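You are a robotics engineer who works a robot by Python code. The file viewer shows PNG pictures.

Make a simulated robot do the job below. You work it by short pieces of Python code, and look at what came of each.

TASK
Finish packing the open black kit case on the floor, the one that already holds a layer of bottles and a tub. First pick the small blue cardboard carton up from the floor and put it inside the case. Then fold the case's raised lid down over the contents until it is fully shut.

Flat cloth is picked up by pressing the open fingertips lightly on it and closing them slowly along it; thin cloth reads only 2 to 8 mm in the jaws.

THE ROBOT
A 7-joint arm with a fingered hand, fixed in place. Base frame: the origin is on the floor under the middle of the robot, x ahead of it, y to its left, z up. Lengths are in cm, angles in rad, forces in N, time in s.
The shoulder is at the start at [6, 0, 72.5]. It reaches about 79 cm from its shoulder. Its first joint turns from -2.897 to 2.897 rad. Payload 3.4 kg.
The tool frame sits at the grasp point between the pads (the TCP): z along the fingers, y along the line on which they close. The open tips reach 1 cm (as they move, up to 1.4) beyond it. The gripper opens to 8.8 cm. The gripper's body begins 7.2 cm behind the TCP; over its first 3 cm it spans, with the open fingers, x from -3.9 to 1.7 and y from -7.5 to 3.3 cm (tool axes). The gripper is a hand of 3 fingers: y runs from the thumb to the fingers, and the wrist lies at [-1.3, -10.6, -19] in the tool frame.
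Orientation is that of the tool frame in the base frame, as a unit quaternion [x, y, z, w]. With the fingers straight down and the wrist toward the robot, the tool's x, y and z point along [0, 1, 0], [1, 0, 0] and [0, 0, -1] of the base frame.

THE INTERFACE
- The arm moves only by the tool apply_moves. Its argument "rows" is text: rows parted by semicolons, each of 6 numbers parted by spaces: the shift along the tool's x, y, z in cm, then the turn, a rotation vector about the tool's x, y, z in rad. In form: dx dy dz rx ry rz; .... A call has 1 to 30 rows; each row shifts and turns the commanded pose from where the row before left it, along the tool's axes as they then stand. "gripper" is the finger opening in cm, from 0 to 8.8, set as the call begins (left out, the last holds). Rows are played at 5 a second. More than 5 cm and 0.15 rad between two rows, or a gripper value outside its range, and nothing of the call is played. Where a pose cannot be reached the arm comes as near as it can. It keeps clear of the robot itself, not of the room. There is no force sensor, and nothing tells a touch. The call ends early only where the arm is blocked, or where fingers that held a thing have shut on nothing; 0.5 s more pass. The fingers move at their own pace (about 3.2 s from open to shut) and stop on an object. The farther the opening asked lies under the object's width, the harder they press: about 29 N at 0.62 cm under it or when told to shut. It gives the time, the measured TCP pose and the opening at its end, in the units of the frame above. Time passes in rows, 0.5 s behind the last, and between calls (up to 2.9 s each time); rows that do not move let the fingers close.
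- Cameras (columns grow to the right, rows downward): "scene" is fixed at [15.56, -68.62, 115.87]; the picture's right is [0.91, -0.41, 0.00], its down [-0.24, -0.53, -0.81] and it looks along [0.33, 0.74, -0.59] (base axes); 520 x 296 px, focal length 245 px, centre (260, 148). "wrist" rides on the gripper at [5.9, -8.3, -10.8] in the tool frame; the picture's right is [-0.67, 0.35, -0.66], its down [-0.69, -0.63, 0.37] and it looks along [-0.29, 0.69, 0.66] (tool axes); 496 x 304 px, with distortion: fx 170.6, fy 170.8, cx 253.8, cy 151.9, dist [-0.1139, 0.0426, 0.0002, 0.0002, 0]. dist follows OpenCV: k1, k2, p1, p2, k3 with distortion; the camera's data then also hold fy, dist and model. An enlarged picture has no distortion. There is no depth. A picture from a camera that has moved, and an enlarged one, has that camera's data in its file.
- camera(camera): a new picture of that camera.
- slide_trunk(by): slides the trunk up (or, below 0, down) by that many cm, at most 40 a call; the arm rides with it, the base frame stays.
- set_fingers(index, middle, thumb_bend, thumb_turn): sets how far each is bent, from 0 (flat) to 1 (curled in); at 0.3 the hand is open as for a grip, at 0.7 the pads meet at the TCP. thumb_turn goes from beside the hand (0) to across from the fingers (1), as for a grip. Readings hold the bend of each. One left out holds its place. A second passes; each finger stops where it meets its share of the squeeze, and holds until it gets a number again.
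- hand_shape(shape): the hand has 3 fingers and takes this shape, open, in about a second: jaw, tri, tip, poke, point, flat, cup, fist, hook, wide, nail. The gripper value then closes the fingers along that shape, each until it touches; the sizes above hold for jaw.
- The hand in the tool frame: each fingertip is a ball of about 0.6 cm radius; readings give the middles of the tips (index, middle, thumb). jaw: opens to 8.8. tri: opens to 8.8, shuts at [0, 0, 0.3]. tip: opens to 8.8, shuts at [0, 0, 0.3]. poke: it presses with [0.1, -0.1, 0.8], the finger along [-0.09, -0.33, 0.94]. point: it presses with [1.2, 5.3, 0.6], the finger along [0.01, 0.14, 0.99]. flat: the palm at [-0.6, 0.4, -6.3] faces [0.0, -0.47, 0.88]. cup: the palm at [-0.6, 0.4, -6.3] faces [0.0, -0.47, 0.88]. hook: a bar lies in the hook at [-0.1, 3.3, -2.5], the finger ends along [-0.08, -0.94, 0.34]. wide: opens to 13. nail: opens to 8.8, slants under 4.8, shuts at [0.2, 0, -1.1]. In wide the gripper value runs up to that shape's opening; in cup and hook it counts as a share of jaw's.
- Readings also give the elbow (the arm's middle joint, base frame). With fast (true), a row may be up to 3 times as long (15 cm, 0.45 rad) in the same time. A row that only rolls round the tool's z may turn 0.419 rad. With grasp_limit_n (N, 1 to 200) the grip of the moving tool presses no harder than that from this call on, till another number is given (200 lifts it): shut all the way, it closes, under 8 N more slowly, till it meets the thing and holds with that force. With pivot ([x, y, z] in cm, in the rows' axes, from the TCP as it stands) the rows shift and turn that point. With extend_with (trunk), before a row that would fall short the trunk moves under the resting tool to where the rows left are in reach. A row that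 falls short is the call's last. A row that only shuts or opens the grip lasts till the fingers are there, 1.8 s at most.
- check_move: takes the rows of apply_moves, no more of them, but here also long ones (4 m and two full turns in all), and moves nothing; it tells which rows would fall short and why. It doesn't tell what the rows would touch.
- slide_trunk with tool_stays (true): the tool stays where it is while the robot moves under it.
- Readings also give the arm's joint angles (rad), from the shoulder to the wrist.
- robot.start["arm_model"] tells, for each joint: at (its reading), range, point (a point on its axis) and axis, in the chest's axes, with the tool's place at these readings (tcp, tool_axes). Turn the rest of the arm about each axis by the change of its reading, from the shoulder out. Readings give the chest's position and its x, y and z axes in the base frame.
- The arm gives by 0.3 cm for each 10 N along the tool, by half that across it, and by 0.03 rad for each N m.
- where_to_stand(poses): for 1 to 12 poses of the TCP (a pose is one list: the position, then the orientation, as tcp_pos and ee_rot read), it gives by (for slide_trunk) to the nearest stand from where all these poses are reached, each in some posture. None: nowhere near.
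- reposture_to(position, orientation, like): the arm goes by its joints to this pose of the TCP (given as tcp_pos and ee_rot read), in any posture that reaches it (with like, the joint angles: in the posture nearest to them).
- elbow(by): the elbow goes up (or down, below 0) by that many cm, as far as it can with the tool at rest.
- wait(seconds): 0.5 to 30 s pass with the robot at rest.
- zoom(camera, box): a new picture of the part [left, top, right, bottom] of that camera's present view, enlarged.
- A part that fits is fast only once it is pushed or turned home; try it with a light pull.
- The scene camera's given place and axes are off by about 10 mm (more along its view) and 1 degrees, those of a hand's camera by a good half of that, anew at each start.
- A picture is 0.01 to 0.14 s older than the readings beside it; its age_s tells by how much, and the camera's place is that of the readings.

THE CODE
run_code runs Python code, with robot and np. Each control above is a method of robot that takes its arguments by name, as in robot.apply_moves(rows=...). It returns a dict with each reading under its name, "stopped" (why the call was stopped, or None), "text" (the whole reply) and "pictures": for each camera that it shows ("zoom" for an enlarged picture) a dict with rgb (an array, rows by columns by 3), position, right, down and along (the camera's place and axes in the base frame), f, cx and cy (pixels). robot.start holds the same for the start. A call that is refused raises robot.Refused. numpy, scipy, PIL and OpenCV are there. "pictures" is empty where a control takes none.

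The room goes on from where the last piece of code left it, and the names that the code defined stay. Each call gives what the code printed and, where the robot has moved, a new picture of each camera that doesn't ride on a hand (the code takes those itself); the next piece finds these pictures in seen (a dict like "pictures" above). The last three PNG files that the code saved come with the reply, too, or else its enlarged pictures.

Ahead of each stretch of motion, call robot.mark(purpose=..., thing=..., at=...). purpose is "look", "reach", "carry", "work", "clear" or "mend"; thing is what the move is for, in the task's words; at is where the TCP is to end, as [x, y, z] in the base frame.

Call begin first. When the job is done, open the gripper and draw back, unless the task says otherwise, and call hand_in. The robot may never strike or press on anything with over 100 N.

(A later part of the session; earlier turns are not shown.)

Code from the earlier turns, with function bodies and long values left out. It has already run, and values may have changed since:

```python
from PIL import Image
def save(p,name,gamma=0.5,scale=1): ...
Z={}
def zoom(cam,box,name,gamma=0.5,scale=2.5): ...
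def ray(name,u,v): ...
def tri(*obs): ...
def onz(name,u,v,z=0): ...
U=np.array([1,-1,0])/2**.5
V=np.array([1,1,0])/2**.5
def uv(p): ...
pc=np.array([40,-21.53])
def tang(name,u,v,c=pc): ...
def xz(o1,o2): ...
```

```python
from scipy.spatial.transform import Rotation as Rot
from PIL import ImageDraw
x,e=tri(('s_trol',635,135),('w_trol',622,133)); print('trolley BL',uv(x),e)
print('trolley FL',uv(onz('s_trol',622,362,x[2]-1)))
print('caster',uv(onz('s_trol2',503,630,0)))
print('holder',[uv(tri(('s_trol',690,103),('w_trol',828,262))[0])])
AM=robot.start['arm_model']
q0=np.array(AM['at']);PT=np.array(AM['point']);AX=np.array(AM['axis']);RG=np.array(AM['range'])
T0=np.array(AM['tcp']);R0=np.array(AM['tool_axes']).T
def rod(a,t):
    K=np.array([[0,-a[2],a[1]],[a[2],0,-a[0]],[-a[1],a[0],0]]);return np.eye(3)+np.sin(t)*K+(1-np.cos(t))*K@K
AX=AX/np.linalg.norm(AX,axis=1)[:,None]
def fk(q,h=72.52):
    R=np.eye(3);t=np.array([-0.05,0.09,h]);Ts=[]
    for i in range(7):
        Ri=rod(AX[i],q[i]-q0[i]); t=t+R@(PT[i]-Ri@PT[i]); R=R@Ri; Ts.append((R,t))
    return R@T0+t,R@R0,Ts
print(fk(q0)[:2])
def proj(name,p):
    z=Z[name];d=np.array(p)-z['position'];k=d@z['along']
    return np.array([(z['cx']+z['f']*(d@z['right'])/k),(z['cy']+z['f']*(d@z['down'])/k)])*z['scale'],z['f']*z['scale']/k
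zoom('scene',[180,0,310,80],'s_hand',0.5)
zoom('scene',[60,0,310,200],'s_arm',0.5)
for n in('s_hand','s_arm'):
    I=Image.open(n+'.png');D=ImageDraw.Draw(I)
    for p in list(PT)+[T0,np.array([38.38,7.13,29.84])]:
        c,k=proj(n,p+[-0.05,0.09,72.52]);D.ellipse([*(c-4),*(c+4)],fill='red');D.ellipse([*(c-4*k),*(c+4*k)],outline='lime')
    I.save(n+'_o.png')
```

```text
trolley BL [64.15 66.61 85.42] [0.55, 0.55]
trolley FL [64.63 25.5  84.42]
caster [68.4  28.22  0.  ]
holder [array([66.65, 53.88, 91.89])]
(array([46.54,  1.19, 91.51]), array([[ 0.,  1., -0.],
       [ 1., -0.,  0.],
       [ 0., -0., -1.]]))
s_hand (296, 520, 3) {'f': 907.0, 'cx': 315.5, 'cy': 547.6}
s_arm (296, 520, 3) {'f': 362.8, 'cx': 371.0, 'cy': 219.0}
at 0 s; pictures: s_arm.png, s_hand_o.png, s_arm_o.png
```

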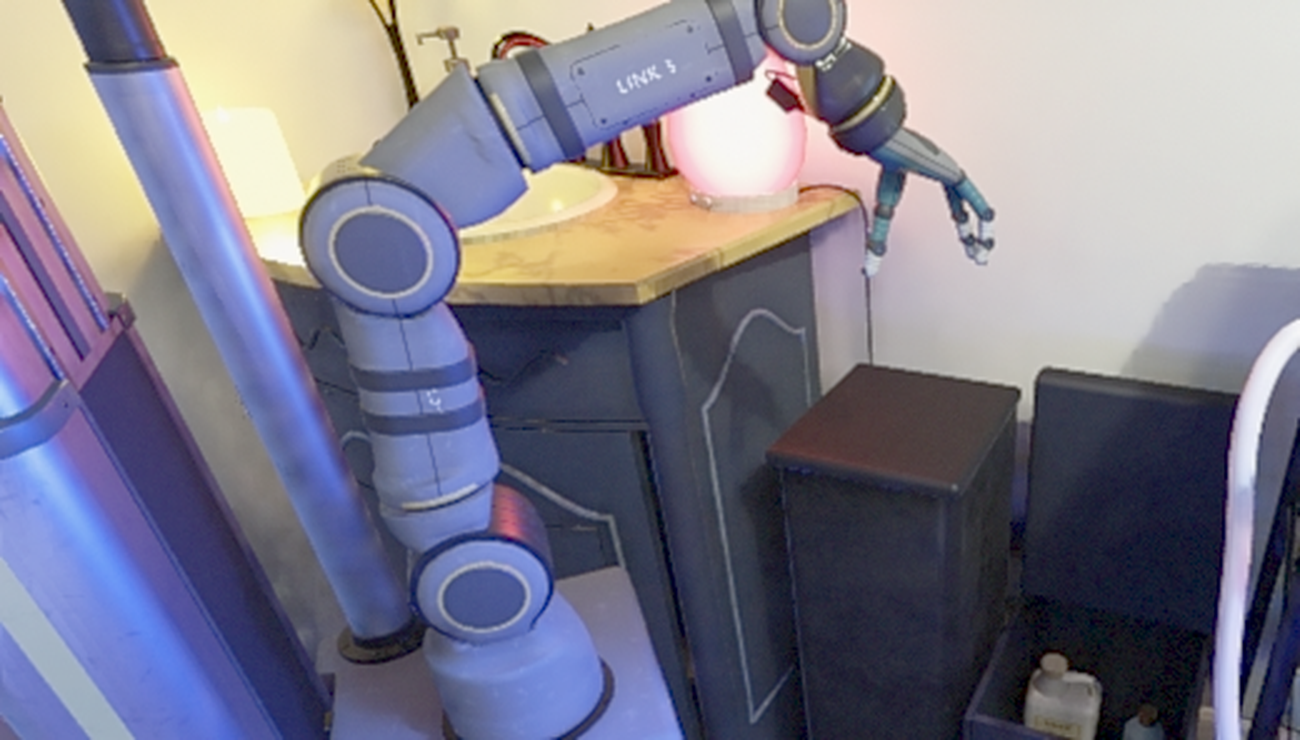

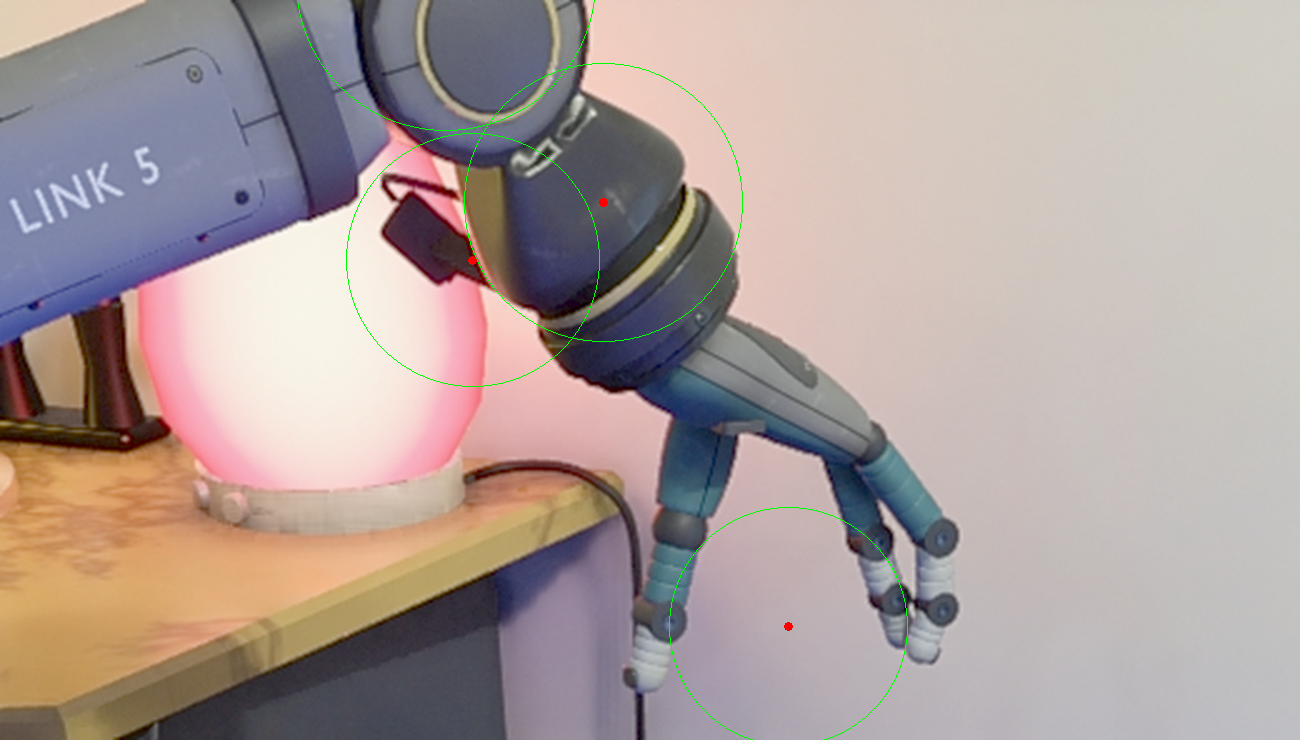

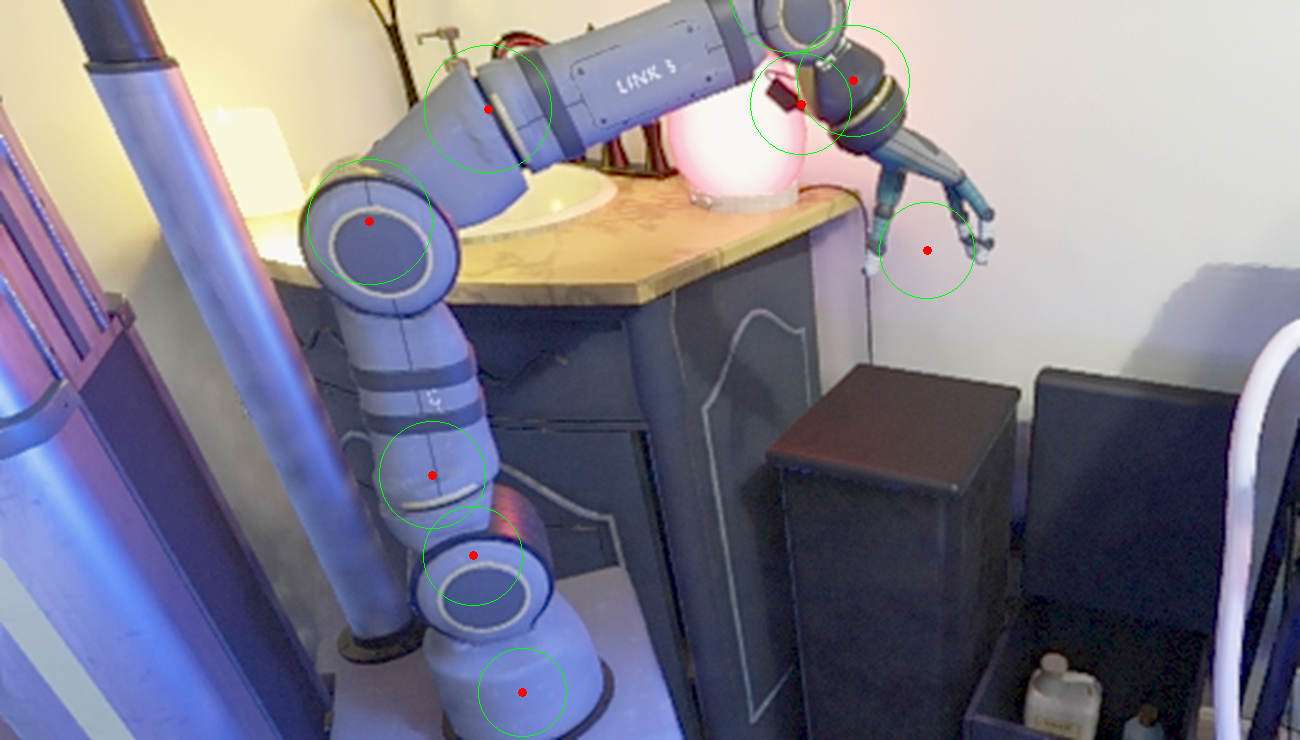

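```python
def zoomavg(cam,box,name,n=6,gamma=0.4,scale=2.5,gain=1):
    acc=[]
    for i in range(n):
        z=robot.zoom(camera=cam,box=box)['pictures']['zoom'];acc.append(z['rgb'].astype(float))
    z=dict(z);z['rgb']=np.clip(np.mean(acc,0)*gain,0,255);z['scale']=scale;Z[name]=z
    save(z,name+'.png',gamma,scale);return z
zoomavg('wrist',[135,135,225,220],'w_in',8,0.45,gain=3)
zoomavg('scene',[266,155,340,210],'s_in',8,0.5,gain=3)
zoomavg('scene',[255,120,342,178],'s_hinge',8,0.55,gain=3)
for zz in (8,10,12,14,16): print(zz,'tub',uv(onz('w_in',651,488,zz)),uv(onz('w_in',735,488,zz)),'small',uv(onz('w_in',423,506,zz)))
print('blue bottom',uv(onz('w_in',603,295,1.5)))
for zz in (22,24,26,28,30): print(zz,'jugcap',uv(onz('s_case',533,140,zz)))
x,e=tri(('s_case',612,178),('w_in',545,192));print(uv(x),e)
```

```text
8 tub [57.62 47.71  8.  ] [62.97 47.04  8.  ] small [44.86 48.25  8.  ]
10 tub [56.87 47.38 10.  ] [62.11 46.73 10.  ] small [44.37 47.91 10.  ]
12 tub [56.11 47.05 12.  ] [61.24 46.41 12.  ] small [43.89 47.57 12.  ]
14 tub [55.36 46.72 14.  ] [60.37 46.1  14.  ] small [43.41 47.23 14.  ]
16 tub [54.6  46.39 16.  ] [59.5  45.79 16.  ] small [42.92 46.89 16.  ]
blue bottom [58.18 62.47  1.5 ]
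22 jugcap [41.14 63.27 22.  ]
24 jugcap [41.54 61.13 24.  ]
26 jugcap [41.93 58.98 26.  ]
28 jugcap [42.32 56.83 28.  ]
30 jugcap [42.71 54.68 30.  ]
[47.91 62.11 21.78] [0.5, 0.5]
at 0 s; pictures: w_in.png, s_in.png, s_hinge.png
```

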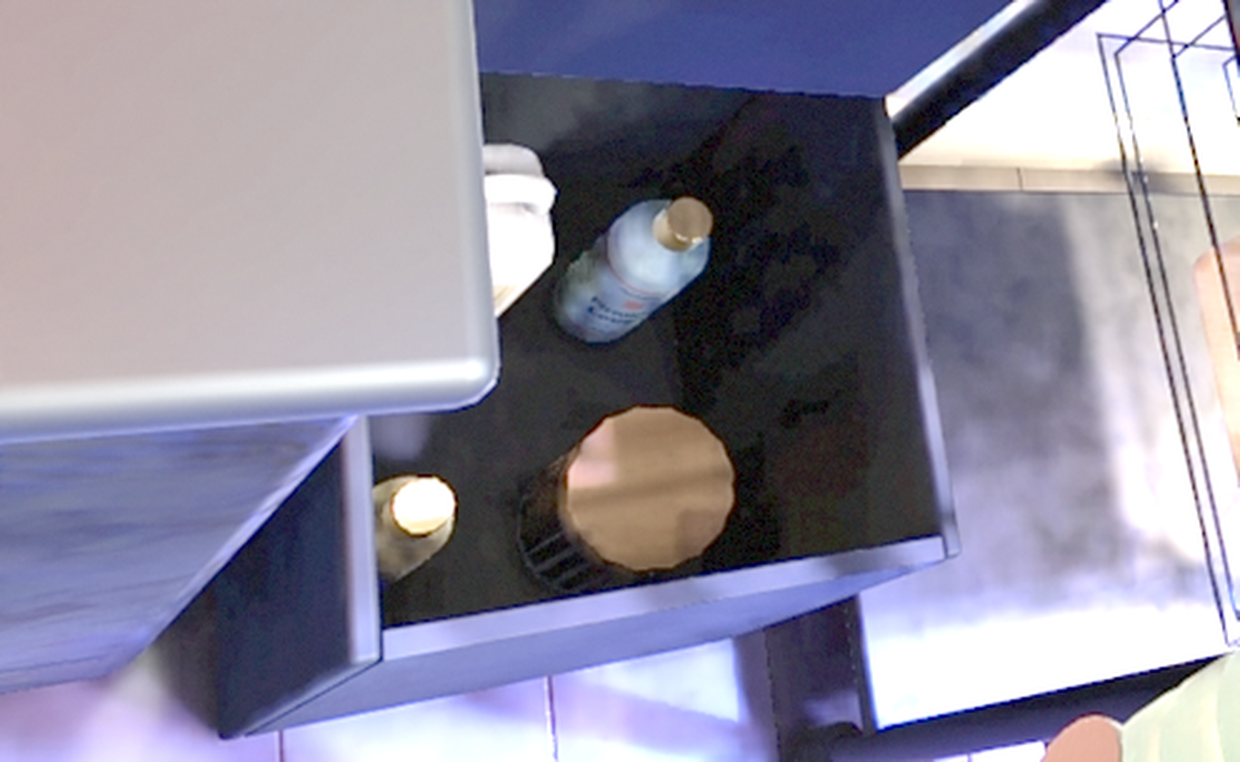

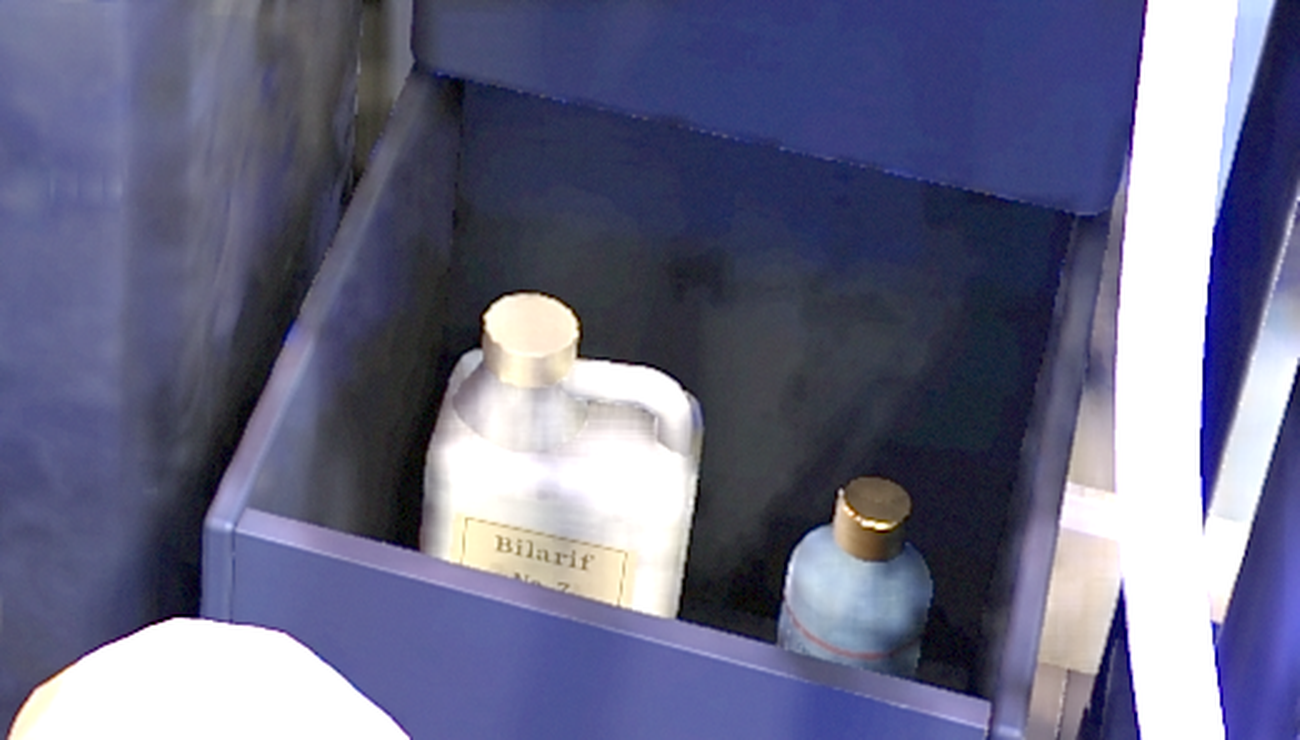

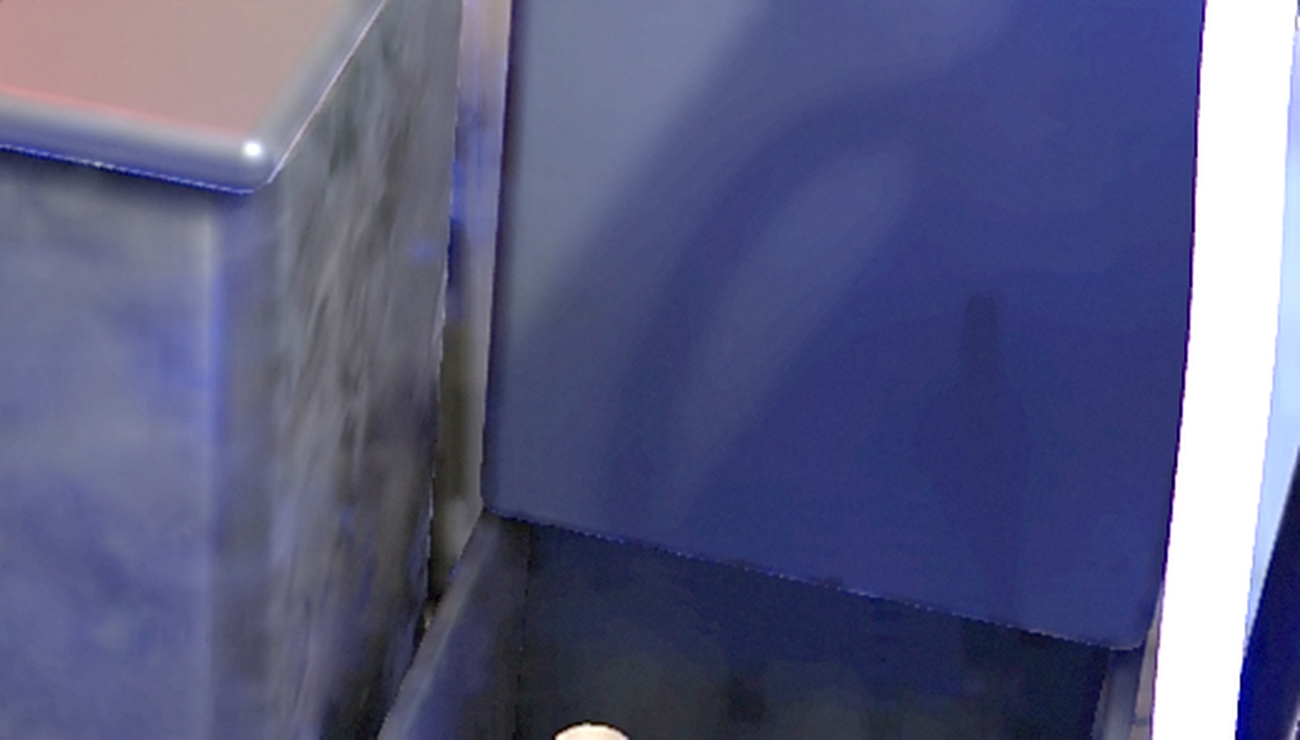

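```python
def onu(name,a,b,u):
    p,d=ray(name,a,b); return uv(p+d*(u-p@U)/(d@U))
def onv(name,a,b,v):
    p,d=ray(name,a,b); return uv(p+d*(v-p@V)/(d@V))
for n,a,b in [('s_in',205,522),('s_in',243,509),('s_in',232,528),('s_in',415,68),('s_in',440,76),('s_in',990,700),('s_in',1075,215),('s_in',1108,215),('s_in',1026,735)]:
    print(a,b,uv(onz(n,a,b,33.6)))
for u in(36.6,36.9,37.2):print(u,onu('s_in',462,85,u),onu('s_in',455,250,u))
for n,a,b in [('w_in',352,668),('w_in',383,627),('w_in',370,418),('w_in',942,537),('w_in',958,555),('w_in',872,100),('w_in',888,100)]:
    print(a,b,uv(onz(n,a,b,33.6)))
print('floor/right wall',onu('w_in',683,400,61.9),onu('w_in',672,320,61.9))
print('back right edge',onu('w_in',770,97,61.9),onu('w_in',690,175,61.9))
```

```text
205 522 [35.6  37.23 33.6 ]
243 509 [36.61 38.27 33.6 ]
232 528 [36.54 37.3  33.6 ]
415 68 [35.34 63.49 33.6 ]
440 76 [36.41 63.36 33.6 ]
990 700 [61.56 38.95 33.6 ]
1075 215 [61.07 63.89 33.6 ]
1108 215 [62.23 64.33 33.6 ]
1026 735 [62.83 37.92 33.6 ]
36.6 [36.6  66.68 30.69] [36.6  68.21 20.39]
36.9 [36.9  65.32 31.81] [36.9  66.82 21.64]
37.2 [37.2  63.95 32.92] [37.2  65.44 22.88]
352 668 [35.89 37.91 33.6 ]
383 627 [37.   39.27 33.6 ]
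370 418 [36.9 47.8 33.6]
942 537 [62.42 39.14 33.6 ]
958 555 [63.18 38.09 33.6 ]
872 100 [62.4  63.96 33.6 ]
888 100 [63.42 64.03 33.6 ]
floor/right wall [61.9  54.1   3.89] [61.9  59.9   3.53]
back right edge [61.9  68.86 22.41] [61.9  68.57  9.27]
at 0 s; pictures: none, as the robot has not moved
```

```python
zoomavg('wrist',[148,152,200,204],'w_in2',12,0.5,gain=4)
zoomavg('wrist',[148,174,200,204],'w_in3',12,0.5,gain=5)
```

```text
at 0 s; pictures: w_in2.png, w_in3.png
```

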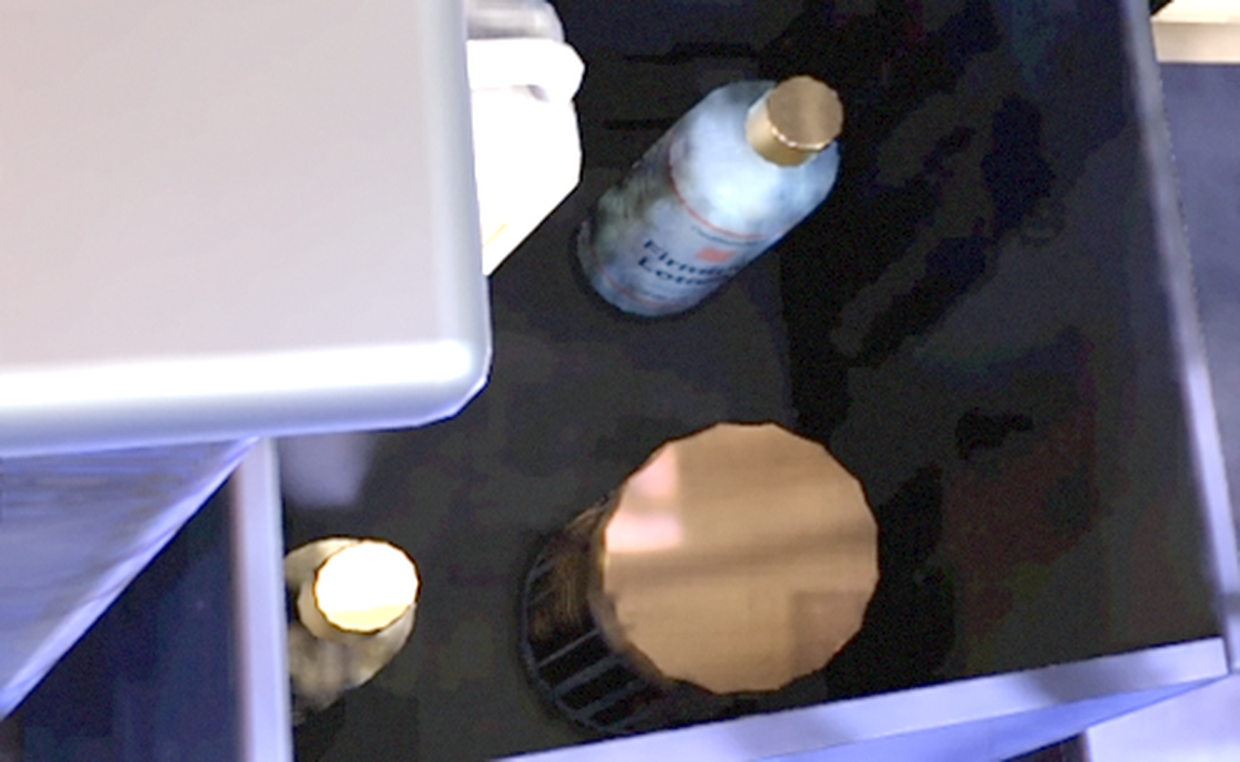

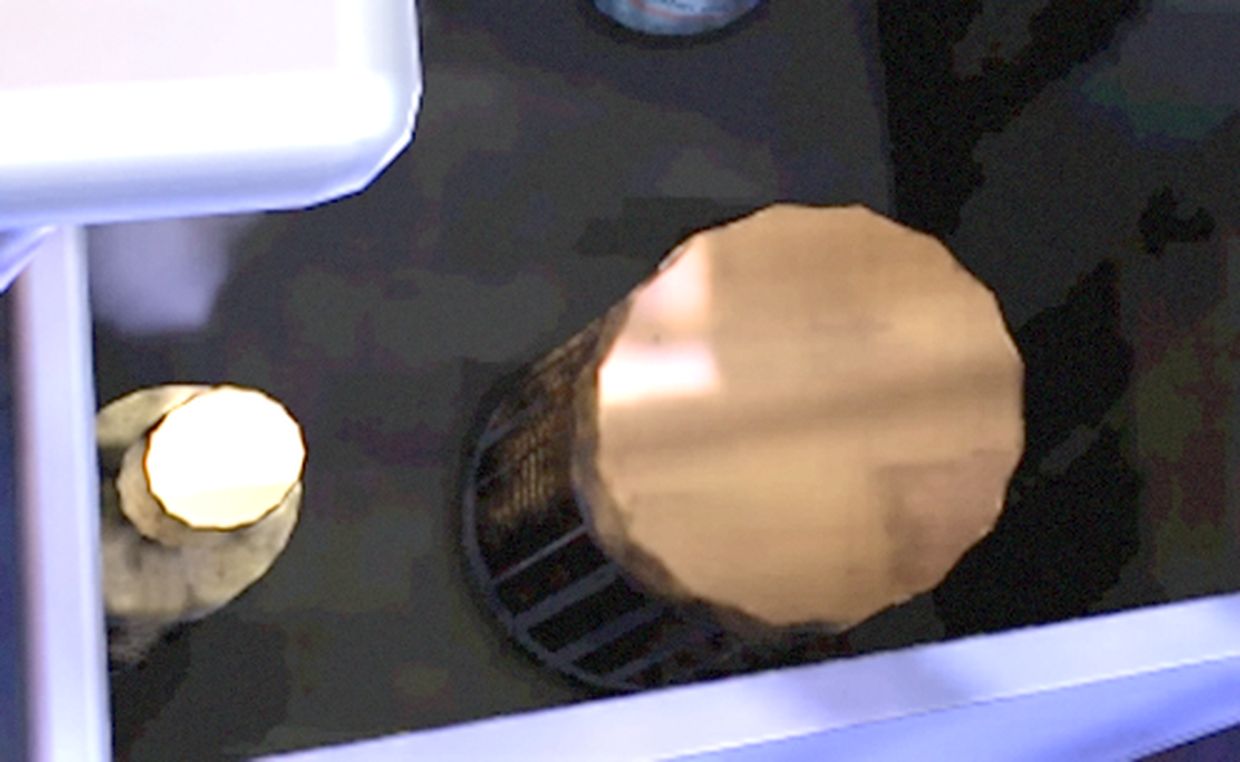

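```python
from scipy.optimize import least_squares, minimize
top=[(598,375),(632,297),(695,235),(778,204),(862,206),(940,238),(995,295),(1024,372),(1023,452),(996,527),(932,590),(852,622),(765,625),(680,595),(622,538),(597,462)]
bot=[(482,400),(466,480),(463,540),(480,590),(510,636),(555,668),(610,690)]
def circ(n,pts,z):
    P=np.array([uv(onz(n,a,b,z))[:2] for a,b in pts])
    r=least_squares(lambda c:np.linalg.norm(P-c[:2],axis=1)-c[2],[*P.mean(0),3]);return r.x,np.abs(r.fun).max()
for z in(12,14,16,18):print(z,circ('w_in3',top,z))
for z in(1.2,2.5):print('bot',z,circ('w_in3',bot,z))
bb=[(587,218),(579,245),(585,275),(605,300),(635,314),(665,316),(692,307)]
for z in(1.2,2.5):print('bb',z,circ('w_in2',bb,z))
for z in(19,19.7,20.5):print('cap',uv(onz('w_in2',805,113,z)))
for z in(1.2,2.5):print('jug corner',onu('w_in2',580,178,48.5),onu('w_in2',487,273,48.5))
```

```text
12 (array([56.22, 47.06,  5.02]), np.float64(0.0928407347135396))
14 (array([55.47, 46.73,  4.91]), np.float64(0.09078582690150316))
16 (array([54.71, 46.4 ,  4.79]), np.float64(0.08873091910249009))
18 (array([53.95, 46.07,  4.68]), np.float64(0.08667601129581648))
bot 1.2 (array([56.79, 47.35,  5.27]), np.float64(0.12771577904685838))
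bot 2.5 (array([56.35, 47.16,  5.2 ]), np.float64(0.12607451265851477))
bb 1.2 (array([57.77, 62.01,  2.87]), np.float64(0.01757620933372639))
bb 2.5 (array([57.32, 61.63,  2.84]), np.float64(0.017350338714069657))
cap [57.32 61.84 19.  ]
cap [57.02 61.59 19.7 ]
cap [56.68 61.31 20.5 ]
jug corner [48.5  58.59 21.59] [48.5  58.44 11.16]
jug corner [48.5  58.59 21.59] [48.5  58.44 11.16]
at 0 s; pictures: none, as the robot has not moved
```

```python
def hand_sph(w=8.8):
    t=w/2+0.6; k=0.5*(t-5)
    S=[(0,-t,0.2,.75),(0,-t+.1,-1.3,.75),(-.1,-4.3-k,-3.2,.85),(-.3,-3.6,-5,1.0),(-.5,-3.3,-7,1.1),
       (.5,t,.2,.7),(-.95,t,.3,.7),(.8,t+.4,-1.2,.7),(-1.3,t+.5,-1.2,.7),(1.1,5.1+k,-2.8,.8),(-1.7,5.3+k,-2.8,.8),
       (.9,4.1+k/2,-4.4,.8),(-1.7,4.1+k/2,-4.4,.8),(.7,3,-6,.9),(-1.7,3,-6,.9),(-.6,1,-7,1.9),(-.8,-1.3,-8.2,2.0),
       (-1.3,-4.3,-10.6,3.2),(-1.3,-6.4,-13.4,3.5),(-1.3,-8.5,-16.2,3.5),(5.9,-8.5,-11,1.8),(6.2,-9.6,-12,1.8),(3.5,-7.5,-12,1.5)]
    return np.array(S,float)
ARM=[]  # (link idx, point in chest frame at q0, r)
for s in np.linspace(0.3,0.85,4): ARM.append((2,PT[1]+s*(PT[3]-PT[1])+[-1.5,0,0],4.6))
for y in(-2,2): ARM.append((3,PT[3]+[0,y,0],5.2))
ARM.append((3,(PT[3]+PT[4])/2,4.5))
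for s in np.linspace(0,0.85,7): ARM.append((4,PT[4]+s*(PT[5]-PT[4]),3.9))
for y in(-1.5,1.5): ARM.append((5,PT[5]+[0,y,0],3.7))
AL=np.array([a[0] for a in ARM]);AP=np.array([a[1] for a in ARM]);AR=np.array([a[2] for a in ARM])
def spheres(q,h,w=8.8):
    p,R,Ts=fk(q,h);H=hand_sph(w)
    P=np.vstack([H[:,:3]@R.T+p]+[Ts[l][0]@a+Ts[l][1] for l,a in zip(AL,AP)])
    return P,np.r_[H[:,3],AR],p,R
NH=len(hand_sph())
M=np.array([U,V,[0,0,1]])
def sbox(P,lo,hi):
    c=(np.array(lo)+hi)/2;d=np.abs(P-c)-(np.array(hi)-lo)/2
    return np.linalg.norm(np.maximum(d,0),axis=1)+np.minimum(d.max(1),0)
def scyl(P,c,r,top):
    d=np.c_[np.linalg.norm(P[:,:2]-c,axis=1)-r,P[:,2]-top]
    return np.linalg.norm(np.maximum(d,0),axis=1)+np.minimum(d.max(1),0)
def obst(P,h,lid=True):
    Q=P@M.T
    O={'post':scyl(P,[40.1,-21.5],5.9,52.7),'base':sbox(P,[-30,-24,-10],[24.8,24,20]),'plat':sbox(P,[-10,-14,h-25],[18,14,h-15.3]),
       'bin':sbox(Q,[8,41.3,-10],[33,68,64.2]),'cF':sbox(Q,[35.7,37.8,-10],[63.1,39.1,33.7]),'cL':sbox(Q,[35.7,37.8,-10],[36.9,69,33.7]),
       'cR':sbox(Q,[61.9,37.8,-10],[63.1,69,33.7]),'trol':sbox(Q,[64.2,25,80],[130,67,120]),'trol2':sbox(Q,[66,25,-10],[130,67,120]),
       'wall':sbox(Q,[-50,74,-10],[200,90,300]),'tub':scyl(Q,[56.5,47.2],5.2,11.2),'small':scyl(Q,[43.2,47.1],2.7,16),
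       'jug':sbox(Q,[38,58,-10],[49,65.5,24.5]),'blue':scyl(Q,[57.3,61.7],3,20),'floor':P[:,2],'cab':sbox(Q,[-60,25,-10],[7,74,90])}
    if lid:O['lid']=sbox(Q,[35.7,63.2,33.7],[63.2,67.3,68.3])
    return O
def clear(q,h,w=8.8,lid=True,n=4):
    P,r,p,R=spheres(q,h,w);O=obst(P,h,lid)
    return sorted([(round(float((d-r).min()),1),k,int((d-r).argmin())) for k,d in O.items()])[:n]
def Rg(yaw,phi,al):
    y=np.array([np.cos(yaw),np.sin(yaw),0]);z=np.array([0,0,-1.]);B=np.c_[np.cross(y,z),y,z]
    # phi>0: hand leans to +x ; al>0: wrist comes over the TCP
    return B@rod([0,1,0],-phi)@rod([1,0,0],al)
print(Rg(0,.3,0)@[-1.3,-10.6,-19],Rg(0,0,.3)@[-1.3,-10.6,-19])
def jac(q,h):
    p,R,Ts=fk(q,h);J=np.zeros((6,7))
    for i in range(7):
        a=Ts[i][0]@AX[i];o=Ts[i][0]@PT[i]+Ts[i][1];J[:3,i]=np.cross(a,p-o);J[3:,i]=a*20
    return p,R,J
def ik(pt,Rt,h,q,it=60):
    q=np.array(q,float)
    for _ in range(it):
        p,R,J=jac(q,h);e=np.r_[pt-p,20*Rot.from_matrix(Rt@R.T).as_rotvec()]
        if np.linalg.norm(e)<.01:break
        dq=J.T@np.linalg.solve(J@J.T+.5*np.eye(6),e);dq*=min(1,.2/np.abs(dq).max());q=np.clip(q+dq,RG[:,0]+.01,RG[:,1]-.01)
    return q,np.linalg.norm(e)
# max wrist reach
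for q4 in(.035,.1,.2,.3,.4,.5,.7):
    q=q0.copy();q[3]=q4;Ts=fk(q)[2];print(q4,np.linalg.norm(Ts[5][0]@PT[5]+Ts[5][1]-[6,0.05,72.55]))
D=np.radians
import time;t=time.time()
for yaw in(53.5,-36.5,-126.5):
  for phi in(-30,-15,0,15,30):
    for al in(-10,0,15):
        q,e=ik(np.array([35.85,-11.75,10.5]),Rg(D(yaw),D(phi),D(al)),52.8,[.3,1.3,0,1.6,0,-.5,0])
        print(yaw,phi,al,round(e,2),q,clear(q,52.8,7.5,n=3))
print(time.time()-t)
```

```text
[-10.6    4.37  18.54] [-4.51 -1.3  21.28]
0.035 57.21863243675207
0.1 57.37820711008264
0.2 57.50623049541918
0.3 57.49159768454489
0.4 57.334346077651695
0.5 57.03487764959143
0.7 56.01271587983099
53.5 -30 -10 0.0 [ 0.79  1.47  0.02  1.29 -2.34 -1.16  1.02] [(-5.8, 'post', 17), (2.8, 'base', 21), (8.9, 'floor', 0)]
53.5 -30 0 0.0 [ 0.69  1.41 -0.    1.32 -2.43 -1.09  1.13] [(-7.6, 'post', 18), (5.2, 'base', 20), (9.1, 'floor', 6)]
53.5 -30 15 0.0 [ 1.28  1.79  1.02  1.32 -0.98  1.18 -1.03] [(-7.9, 'post', 36), (5.7, 'plat', 27), (8.1, 'base', 0)]
53.5 -15 -10 0.0 [ 0.76  1.33 -0.02  1.56 -2.1  -0.98  0.62] [(-3.6, 'post', 17), (0.6, 'base', 21), (8.8, 'floor', 0)]
53.5 -15 0 0.01 [ 0.7   1.26 -0.    1.62 -2.21 -0.82  0.75] [(-4.8, 'post', 18), (2.8, 'base', 20), (9.3, 'floor', 6)]
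53.5 -15 15 0.0 [ 1.39  1.64  0.94  1.65 -1.13  0.85 -0.92] [(-7.5, 'post', 37), (5.6, 'base', 20), (8.2, 'floor', 6)]
53.5 0 -10 0.0 [ 0.69  1.25 -0.11  1.78 -1.73 -0.94  0.13] [(-1.6, 'base', 20), (-1.1, 'post', 17), (8.1, 'plat', 21)]
53.5 0 0 0.0 [ 0.66  1.17 -0.05  1.86 -1.75 -0.7   0.18] [(-1.4, 'post', 18), (0.2, 'base', 20), (7.3, 'plat', 21)]
53.5 0 15 0.0 [ 0.62  1.09  0.07  1.91 -1.91 -0.34  0.42] [(-3.0, 'post', 37), (2.8, 'base', 20), (7.9, 'plat', 21)]
53.5 15 -10 0.0 [ 0.54  1.27 -0.25  1.93 -1.32 -1.09 -0.34] [(-3.4, 'base', 20), (1.4, 'post', 17), (4.8, 'plat', 38)]
53.5 15 0 0.01 [ 0.46  1.18 -0.22  2.03 -1.18 -0.89 -0.38] [(-2.2, 'base', 20), (1.6, 'post', 17), (4.5, 'plat', 38)]
53.5 15 15 0.01 [ 0.3   1.09 -0.19  2.1  -0.9  -0.61 -0.46] [(-0.3, 'base', 20), (2.5, 'post', 17), (6.5, 'plat', 21)]
53.5 30 -10 0.0 [ 0.36  1.38 -0.37  2.02 -0.98 -1.37 -0.65] [(-5.6, 'base', 21), (1.2, 'plat', 38), (2.2, 'post', 0)]
53.5 30 0 0.0 [ 0.25  1.3  -0.35  2.13 -0.78 -1.23 -0.69] [(-4.3, 'base', 20), (0.5, 'plat', 38), (2.5, 'post', 0)]
53.5 30 15 0.0 [ 0.03  1.22 -0.33  2.21 -0.43 -0.99 -0.71] [(-3.1, 'base', 20), (3.0, 'plat', 38), (3.1, 'post', 0)]
-36.5 -30 -10 0.0 [ 0.81  1.38  0.06  2.16 -0.46 -1.26  0.39] [(-3.2, 'base', 18), (-2.0, 'plat', 36), (-1.5, 'post', 10)]
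-36.5 -30 0 0.0 [ 0.92  1.29  0.11  2.15 -0.6  -0.96  0.42] [(-1.8, 'post', 10), (-1.6, 'base', 18), (-0.4, 'plat', 36)]
-36.5 -30 15 0.0 [ 1.15  1.25  0.31  2.05 -0.86 -0.44  0.5 ] [(-1.9, 'post', 12), (1.1, 'base', 18), (3.6, 'plat', 38)]
-36.5 -15 -10 0.0 [ 0.56  1.3   0.04  2.23 -0.09 -1.23  0.25] [(-1.2, 'post', 10), (-1.1, 'base', 18), (-0.5, 'plat', 37)]
-36.5 -15 0 0.0 [ 0.63  1.19  0.06  2.22 -0.17 -0.94  0.25] [(-1.5, 'post', 10), (0.9, 'base', 18), (1.4, 'plat', 37)]
-36.5 -15 15 0.0 [ 0.77  1.11  0.16  2.12 -0.3  -0.47  0.26] [(-1.8, 'post', 10), (3.8, 'base', 18), (5.4, 'plat', 37)]
-36.5 0 -10 0.0 [ 0.27  1.25  0.01  2.23  0.3  -1.15  0.12] [(-0.7, 'post', 10), (0.7, 'base', 18), (1.6, 'plat', 37)]
-36.5 0 0 0.0 [ 0.3   1.14 -0.01  2.22  0.26 -0.86  0.1 ] [(-1.1, 'post', 10), (2.9, 'base', 18), (4.1, 'plat', 37)]
-36.5 0 15 0.0 [ 0.34  1.05 -0.03  2.12  0.21 -0.41  0.08] [(-1.5, 'post', 10), (6.1, 'base', 18), (8.3, 'plat', 37)]
-36.5 15 -10 0.0 [-0.02  1.25 -0.05  2.17  0.7  -1.01 -0.07] [(-0.1, 'post', 8), (2.3, 'base', 18), (4.1, 'plat', 37)]
-36.5 15 0 0.0 [-0.06  1.16 -0.13  2.15  0.73 -0.71 -0.11] [(-0.6, 'post', 10), (4.7, 'base', 18), (6.9, 'plat', 37)]
-36.5 15 15 0.01 [-0.18  1.13 -0.32  2.05  0.77 -0.22 -0.12] [(-1.2, 'post', 10), (5.4, 'cab', 25), (7.0, 'base', 0)]
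-36.5 30 -10 0.0 [-0.29  1.3  -0.14  2.05  1.13 -0.88 -0.37] [(0.2, 'post', 6), (3.1, 'cab', 28), (3.2, 'base', 37)]
-36.5 30 0 0.0 [-0.4   1.26 -0.28  2.02  1.32 -0.56 -0.52] [(-0.1, 'post', 8), (0.9, 'cab', 28), (6.1, 'base', 18)]
-36.5 30 15 0.0 [-0.91  1.61 -0.84  1.9   1.22  0.38 -0.02] [(-9.9, 'cab', 28), (-0.8, 'post', 10), (6.0, 'bin', 27)]
-126.5 -30 -10 0.01 [ 0.27  1.43  0.38  1.76  1.55 -1.32  0.7 ] [(2.5, 'post', 5), (5.0, 'base', 10), (7.5, 'bin', 38)]
-126.5 -30 0 0.0 [ 0.37  1.35  0.39  1.93  1.34 -1.2   0.8 ] [(2.1, 'post', 5), (4.8, 'base', 14), (9.1, 'floor', 6)]
-126.5 -30 15 0.0 [ 0.56  1.29  0.39  2.12  0.95 -1.09  0.95] [(1.6, 'post', 5), (2.9, 'base', 18), (6.5, 'plat', 37)]
-126.5 -15 -10 0.0 [ 0.18  1.32  0.24  1.71  1.87 -1.11  0.3 ] [(2.3, 'post', 5), (5.6, 'base', 10), (7.1, 'cF', 21)]
-126.5 -15 0 0.0 [ 0.25  1.22  0.24  1.87  1.72 -0.92  0.39] [(2.1, 'post', 5), (5.4, 'base', 10), (9.1, 'cF', 21)]
-126.5 -15 15 0.0 [ 0.4   1.13  0.23  2.05  1.37 -0.67  0.59] [(1.8, 'post', 9), (5.1, 'base', 14), (8.2, 'floor', 6)]
-126.5 0 -10 0.01 [ 0.12  1.3   0.13  1.59  2.2  -1.06 -0.17] [(1.5, 'post', 9), (4.6, 'cF', 38), (4.6, 'cL', 38)]
-126.5 0 0 0.0 [ 0.19  1.2   0.12  1.74  2.17 -0.85 -0.17] [(1.4, 'post', 9), (5.9, 'base', 10), (7.3, 'cF', 38)]
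-126.5 0 15 0.0 [ 0.32  1.1   0.11  1.9   2.11 -0.53 -0.2 ] [(1.4, 'post', 9), (5.6, 'base', 10), (8.4, 'floor', 6)]
-126.5 15 -10 0.0 [ 0.1   1.36  0.05  1.41  2.48 -1.16 -0.6 ] [(0.6, 'post', 9), (3.1, 'cF', 37), (3.1, 'cL', 37)]
-126.5 15 0 0.0 [ 0.19  1.27  0.06  1.53  2.51 -0.99 -0.65] [(0.6, 'post', 13), (5.6, 'cF', 37), (5.6, 'cL', 37)]
-126.5 15 15 0.0 [ 0.39  1.18  0.13  1.67  2.54 -0.77 -0.76] [(0.5, 'post', 13), (5.9, 'base', 10), (8.4, 'floor', 5)]
-126.5 30 -10 0.0 [ 0.11  1.5  -0.    1.14  2.65 -1.37 -0.96] [(-0.4, 'post', 13), (1.8, 'cF', 37), (1.8, 'cL', 37)]
-126.5 30 0 0.01 [ 0.23  1.41  0.05  1.25  2.68 -1.25 -0.99] [(-0.7, 'post', 13), (4.5, 'cF', 37), (4.8, 'cL', 37)]
-126.5 30 15 0.0 [-0.39  1.72 -0.98  1.37  1.04  1.34  1.31] [(-0.9, 'post', 17), (2.2, 'cab', 25), (6.3, 'base', 10)]
0.16622114181518555
at 0 s; pictures: none, as the robot has not moved
```

```python
def opt_place(phi,al,mode,yaw0,c0,gz=10.8,off=1.8):
    zb=11.1 if mode=='tub' else 1.5
    def un(x):return x[:7],x[7]*10,x[8],x[9:11]*10,x[11]
    def eq(x):
        q,h,yaw,c,m=un(x);p,R,_=fk(q,h);pt=c[0]*U+c[1]*V+[0,0,zb+gz]
        return np.r_[(p-pt)/10,Rot.from_matrix(Rg(yaw,phi,al)@R.T).as_rotvec()]
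    def ineq(x):
        q,h,yaw,c,m=un(x);P,r,p,R=spheres(q,h,7);O=obst(P,h)
        g=[(d-r-m) for k,d in O.items() if k in('bin','cF','cL','cR','tub','small','jug','blue','post','lid')]
        a=np.array([np.cos(yaw),np.sin(yaw),0]);b=np.array([-a[1],a[0],0]);C=np.array([c[0]*U+c[1]*V+[0,0,zb+2]+2.5*(i*a+j*b) for i in(-1,0,1) for j in(-1,0,1)])
        O=obst(C,h);g+=[d-np.minimum(m,1.5) for k,d in O.items() if k in('cF','cL','cR','small','jug','blue')+(('tub',) if mode!='tub' else ())]
        if mode=='tub':g.append([off**2-((c-[56.5,47.2])**2).sum()])
        return np.concatenate(g)
    q,e=ik(c0[0]*U+c0[1]*V+[0,0,zb+gz],Rg(yaw0,phi,al),52.8,[.1,1.3,0,.8,0,.3,0])
    x0=np.r_[q,5.28,yaw0,np.array(c0)/10,-3]
    bd=[tuple(r+[.05,-.05]) for r in RG];bd[3]=(.45,2.5)
    r=minimize(lambda x:-x[11],x0,method='SLSQP',bounds=bd+[(5.28,11)]+[(None,None)]+[(3.9,6),(4.1,6.5)]+[(None,None)],constraints=[{'type':'eq','fun':eq},{'type':'ineq','fun':ineq}],options={'maxiter':60})
    q,h,yaw,c,m=un(r.x);return r.success,round(m,1),q,round(h,1),round(np.degrees(yaw)),c,clear(q,h,7,n=3)
for phi in(-45,-30,-15,0,15):
    for al in(-10,0,15):
        print(phi,al,'tub',*opt_place(D(phi),D(al),'tub',D(phi),[56,47.5]))
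for phi in(-30,-15,0):
    for al in(0,15):
        for c0 in([49,53.5],[49,42.5]):
            r=opt_place(D(phi),D(al),'floor',D(phi),c0)
            print(phi,al,'floor',*r)
```

```text
-45 -10 tub True -1.9 [ 0.54  1.79  0.74  0.64 -1.83 -0.21  1.7 ] 58.2 -23 [56.09 45.93] [(-1.9, 'cF', 16), (-1.8, 'post', 31), (-0.4, 'cR', 10)]
-45 0 tub True -2.0 [ 0.58  1.85  0.97  0.66 -0.17  0.03 -0.07] 59.7 -37 [55.97 45.55] [(-2.0, 'cF', 16), (-1.7, 'post', 31), (-0.1, 'cR', 10)]
-45 15 tub True -2.8 [0.36 1.66 0.49 0.45 0.34 0.45 0.05] 52.8 -41 [55.27 48.51] [(-2.8, 'cF', 17), (0.3, 'cR', 10), (1.0, 'post', 30)]
-30 -10 tub True -2.3 [ 0.48  1.69  0.7   0.45  0.28  0.51 -0.7 ] 52.8 -2 [56.45 45.4 ] [(-2.3, 'cF', 17), (-2.3, 'post', 31), (-0.7, 'cR', 10)]
-30 0 tub True -2.8 [ 0.38  1.63  0.56  0.45  0.15  0.52 -0.29] 52.8 -12 [54.7  47.19] [(-2.8, 'cF', 17), (0.6, 'post', 30), (0.8, 'cR', 10)]
-30 15 tub True -3.1 [0.26 1.56 0.15 0.45 0.29 0.59 0.26] 52.8 -38 [55.04 46.14] [(-3.1, 'cF', 17), (0.4, 'cR', 10), (3.1, 'post', 30)]
-15 -10 tub True 1.3 [-0.02  1.66 -0.01  0.45 -1.02  0.48  1.72] 56.7 -44 [55.52 48.71] [(1.3, 'bin', 34), (1.3, 'cF', 38), (1.3, 'cL', 38)]
-15 0 tub True -2.7 [ 0.29  1.57  0.31  0.45  0.14  0.55 -0.31] 52.8 -5 [55.21 45.94] [(-2.7, 'cF', 18), (0.7, 'cR', 10), (2.8, 'post', 30)]
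-15 15 tub False -0.2 [ 0.04  1.52 -0.21  0.45  0.    0.72  1.04] 52.8 -58 [54.65 45.73] [(-0.6, 'cF', 18), (1.4, 'cR', 9), (5.5, 'trol2', 9)]
0 -10 tub True 1.8 [ 0.07  1.65  0.34  0.49 -1.38  0.56  1.4 ] 57.1 -31 [54.76 47.65] [(1.8, 'bin', 34), (1.8, 'cF', 18), (1.8, 'cL', 38)]
0 0 tub True 1.3 [-0.    1.54 -0.18  0.46 -0.14  0.55  0.52] 52.9 -22 [54.7  47.32] [(1.3, 'cF', 18), (1.3, 'cR', 10), (3.7, 'bin', 33)]
0 15 tub False 61342.3 [ 0.1   1.5  -0.01  0.45 -0.1   0.82  0.28] 52.8 3 [52.02 43.58] [(-0.5, 'cF', 17), (3.5, 'cR', 10), (5.3, 'cL', 21)]
15 -10 tub True 1.9 [ 0.07  1.65  0.32  0.45 -1.33  0.46  0.91] 56.1 -10 [55.23 48.48] [(1.9, 'bin', 34), (1.9, 'cF', 38), (1.9, 'cL', 38)]
15 0 tub True 2.3 [-0.01  1.54 -0.15  0.45 -0.18  0.5   0.08] 52.8 1 [54.78 47.72] [(2.3, 'cF', 18), (2.3, 'cR', 10), (2.9, 'cL', 21)]
15 15 tub False -0.6 [ 0.12  1.51  0.09  0.45 -0.04  0.72 -0.74] 52.8 33 [53.06 44.39] [(-0.6, 'cF', 21), (3.6, 'cL', 21), (5.7, 'cR', 10)]
-30 0 floor False -3.0 [ 0.01  1.74  0.03  0.67  0.61 -0.1   0.16] 56.8 -37 [47.44 50.36] [(-3.0, 'cF', 37), (-3.0, 'cL', 36), (-1.8, 'small', 2)]
-30 0 floor True -1.9 [ 0.56  1.54  0.55  1.16 -0.1  -0.16  0.03] 52.8 -27 [48.63 42.63] [(-1.9, 'cF', 15), (-0.7, 'post', 30), (-0.3, 'tub', 6)]
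-30 15 floor False -3.0 [ 0.02  1.65 -0.08  0.65  0.62  0.24  0.34] 53.6 -45 [47.44 50.11] [(-3.0, 'cF', 37), (-1.5, 'small', 1), (-1.0, 'cL', 35)]
-30 15 floor True -1.9 [ 0.47  1.58  0.44  0.87  0.2   0.27 -0.1 ] 52.9 -31 [49.22 42.14] [(-1.9, 'cF', 16), (-0.5, 'post', 31), (-0.4, 'tub', 5)]
-15 0 floor True -2.1 [ 0.48  2.    0.88  0.61 -0.69  0.17 -0.24] 63.4 -2 [45.12 42.54] [(-2.1, 'cF', 20), (-2.1, 'cL', 21), (1.4, 'small', 5)]
-15 0 floor True -2.0 [ 0.38  1.46  0.33  1.08 -0.   -0.01 -0.11] 52.8 -14 [48.93 42.25] [(-2.0, 'cF', 16), (-0.1, 'tub', 6), (0.5, 'cL', 21)]
-15 15 floor True -1.8 [-0.04  1.67 -0.03  0.49  0.02  0.52  0.65] 52.8 -33 [44.5 50.7] [(-1.8, 'cF', 35), (-1.8, 'cL', 36), (-0.6, 'small', 2)]
-15 15 floor True -2.1 [ 0.3   1.62  0.24  0.63  0.1   0.54 -0.16] 53.0 -13 [49.42 41.  ] [(-2.1, 'cF', 16), (-0.5, 'tub', 5), (2.5, 'post', 30)]
0 0 floor True -2.5 [-0.03  1.63 -0.    0.62 -0.22  0.26  0.29] 52.8 -4 [47.12 50.26] [(-2.5, 'cF', 36), (-2.5, 'cL', 36), (-2.5, 'small', 0)]
0 0 floor True -2.9 [ 0.52  1.69  0.82  0.79 -0.33  0.55 -1.19] 52.8 45 [45.02 43.65] [(-3.0, 'cF', 17), (-1.9, 'small', 7), (-0.3, 'post', 30)]
0 15 floor True -1.3 [ 0.07  1.67  0.39  0.5  -0.78  0.71  0.79] 52.8 -25 [45.32 46.51] [(-1.3, 'cF', 36), (-1.3, 'cL', 36), (-1.3, 'small', 1)]
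0 15 floor False -2.9 [-0.28  1.52 -0.64  0.96  1.34  0.68 -1.19] 52.8 27 [41.51 43.89] [(-2.9, 'cF', 37), (-2.9, 'small', 6), (-1.5, 'cL', 22)]
at 0 s; pictures: none, as the robot has not moved
```

```python
t=time.time()
for phi in(-20,-10,0,10,20):
    for al in(-20,-10,0,8):
        rs=[opt_place(D(phi),D(al),'tub',D(y0+phi),[54.5,47.8],11.2,2.5) for y0 in(-35,-15)]
        rs=[r for r in rs if r[0]]
        if rs:print(phi,al,*max(rs,key=lambda r:r[1]))
print(time.time()-t)
```

```text
-20 -20 True -0.2 [-0.17  1.73 -0.61  0.46 -0.72  0.35  2.05] 55.4 -43 [57.37 49.54] [(-0.2, 'bin', 34), (-0.2, 'cF', 38), (-0.2, 'cL', 38)]
-20 -10 True 1.2 [-0.03  1.66 -0.05  0.45 -1.02  0.44  1.83] 56.6 -47 [55.73 49.58] [(1.2, 'bin', 34), (1.2, 'cF', 38), (1.2, 'cL', 38)]
-20 0 True 2.4 [ 0.29  1.76  1.4   0.59 -2.26  1.02  1.86] 52.8 -65 [54.26 48.31] [(2.4, 'bin', 35), (2.4, 'cF', 18), (2.4, 'cR', 9)]
-20 8 True 2.1 [ 0.14  1.59  0.68  0.45 -1.35  0.9   1.87] 52.8 -75 [54.02 47.54] [(2.1, 'cF', 18), (2.5, 'bin', 34), (2.6, 'cR', 9)]
-10 -20 True 0.1 [-0.24  1.84 -1.13  0.45  0.35  0.24  1.26] 56.6 -32 [56.87 49.67] [(0.1, 'bin', 34), (0.1, 'cF', 36), (0.1, 'cR', 8)]
-10 -10 True 1.8 [ 0.05  1.67  0.24  0.45 -1.28  0.48  1.57] 57.8 -37 [54.77 49.  ] [(1.8, 'bin', 34), (1.8, 'cF', 19), (1.8, 'cL', 38)]
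-10 0 True 2.4 [ 0.2   1.67  1.09  0.45 -1.84  0.98  1.57] 52.8 -57 [54.  47.1] [(2.4, 'bin', 34), (2.4, 'cR', 9), (2.5, 'cF', 18)]
-10 8 True 0.5 [-0.03  1.53 -0.38  0.45  0.16  0.7   0.82] 52.8 -44 [54.21 46.2 ] [(0.5, 'cF', 18), (1.7, 'cR', 10), (4.1, 'bin', 33)]
0 -20 True 0.4 [-0.24  1.85 -1.17  0.45  0.62  0.21  0.79] 56.8 -22 [56.68 49.69] [(0.4, 'bin', 34), (0.4, 'cF', 38), (0.4, 'cR', 8)]
0 -10 True 2.1 [ 0.14  1.55  0.46  0.64 -1.55  0.55  1.4 ] 55.4 -27 [54.4  48.56] [(2.1, 'cF', 18), (2.1, 'cL', 38), (2.1, 'cR', 10)]
0 0 True 2.0 [ 0.01  1.53  0.03  0.45 -0.61  0.7   0.99] 52.8 -35 [54.01 46.93] [(2.0, 'bin', 34), (2.0, 'cR', 10), (2.3, 'cF', 18)]
10 -20 True 0.5 [-0.24  1.79 -1.02  0.49  0.53  0.16  0.5 ] 55.9 -13 [56.96 49.66] [(0.5, 'bin', 34), (0.5, 'cF', 36), (0.5, 'cR', 8)]
10 -10 True 2.1 [ 0.06  1.64  0.24  0.47 -1.16  0.4   0.9 ] 56.9 -11 [54.81 49.04] [(2.1, 'cF', 19), (2.1, 'cL', 21), (2.1, 'cR', 10)]
10 0 True 2.5 [ 0.01  1.53 -0.06  0.45 -0.24  0.53  0.18] 53.0 -4 [54.2  48.17] [(2.5, 'cF', 18), (2.5, 'cR', 10), (2.9, 'cL', 21)]
20 -20 True 0.2 [-0.26  1.65 -0.84  0.64  0.27  0.08  0.35] 53.0 -6 [57.57 49.46] [(0.2, 'bin', 34), (0.2, 'cF', 38), (0.2, 'cR', 6)]
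20 -10 True 2.0 [-0.03  1.63 -0.15  0.45 -0.53  0.27  0.36] 55.3 2 [55.86 49.62] [(2.0, 'bin', 34), (2.0, 'cF', 38), (2.0, 'cR', 8)]
20 0 True 2.8 [ 0.1   1.55  0.25  0.45 -0.55  0.46 -0.17] 52.8 16 [54.82 49.06] [(2.8, 'cF', 18), (2.8, 'cL', 21), (3.3, 'cR', 10)]
18.358626127243042
at 0 s; pictures: none, as the robot has not moved
```

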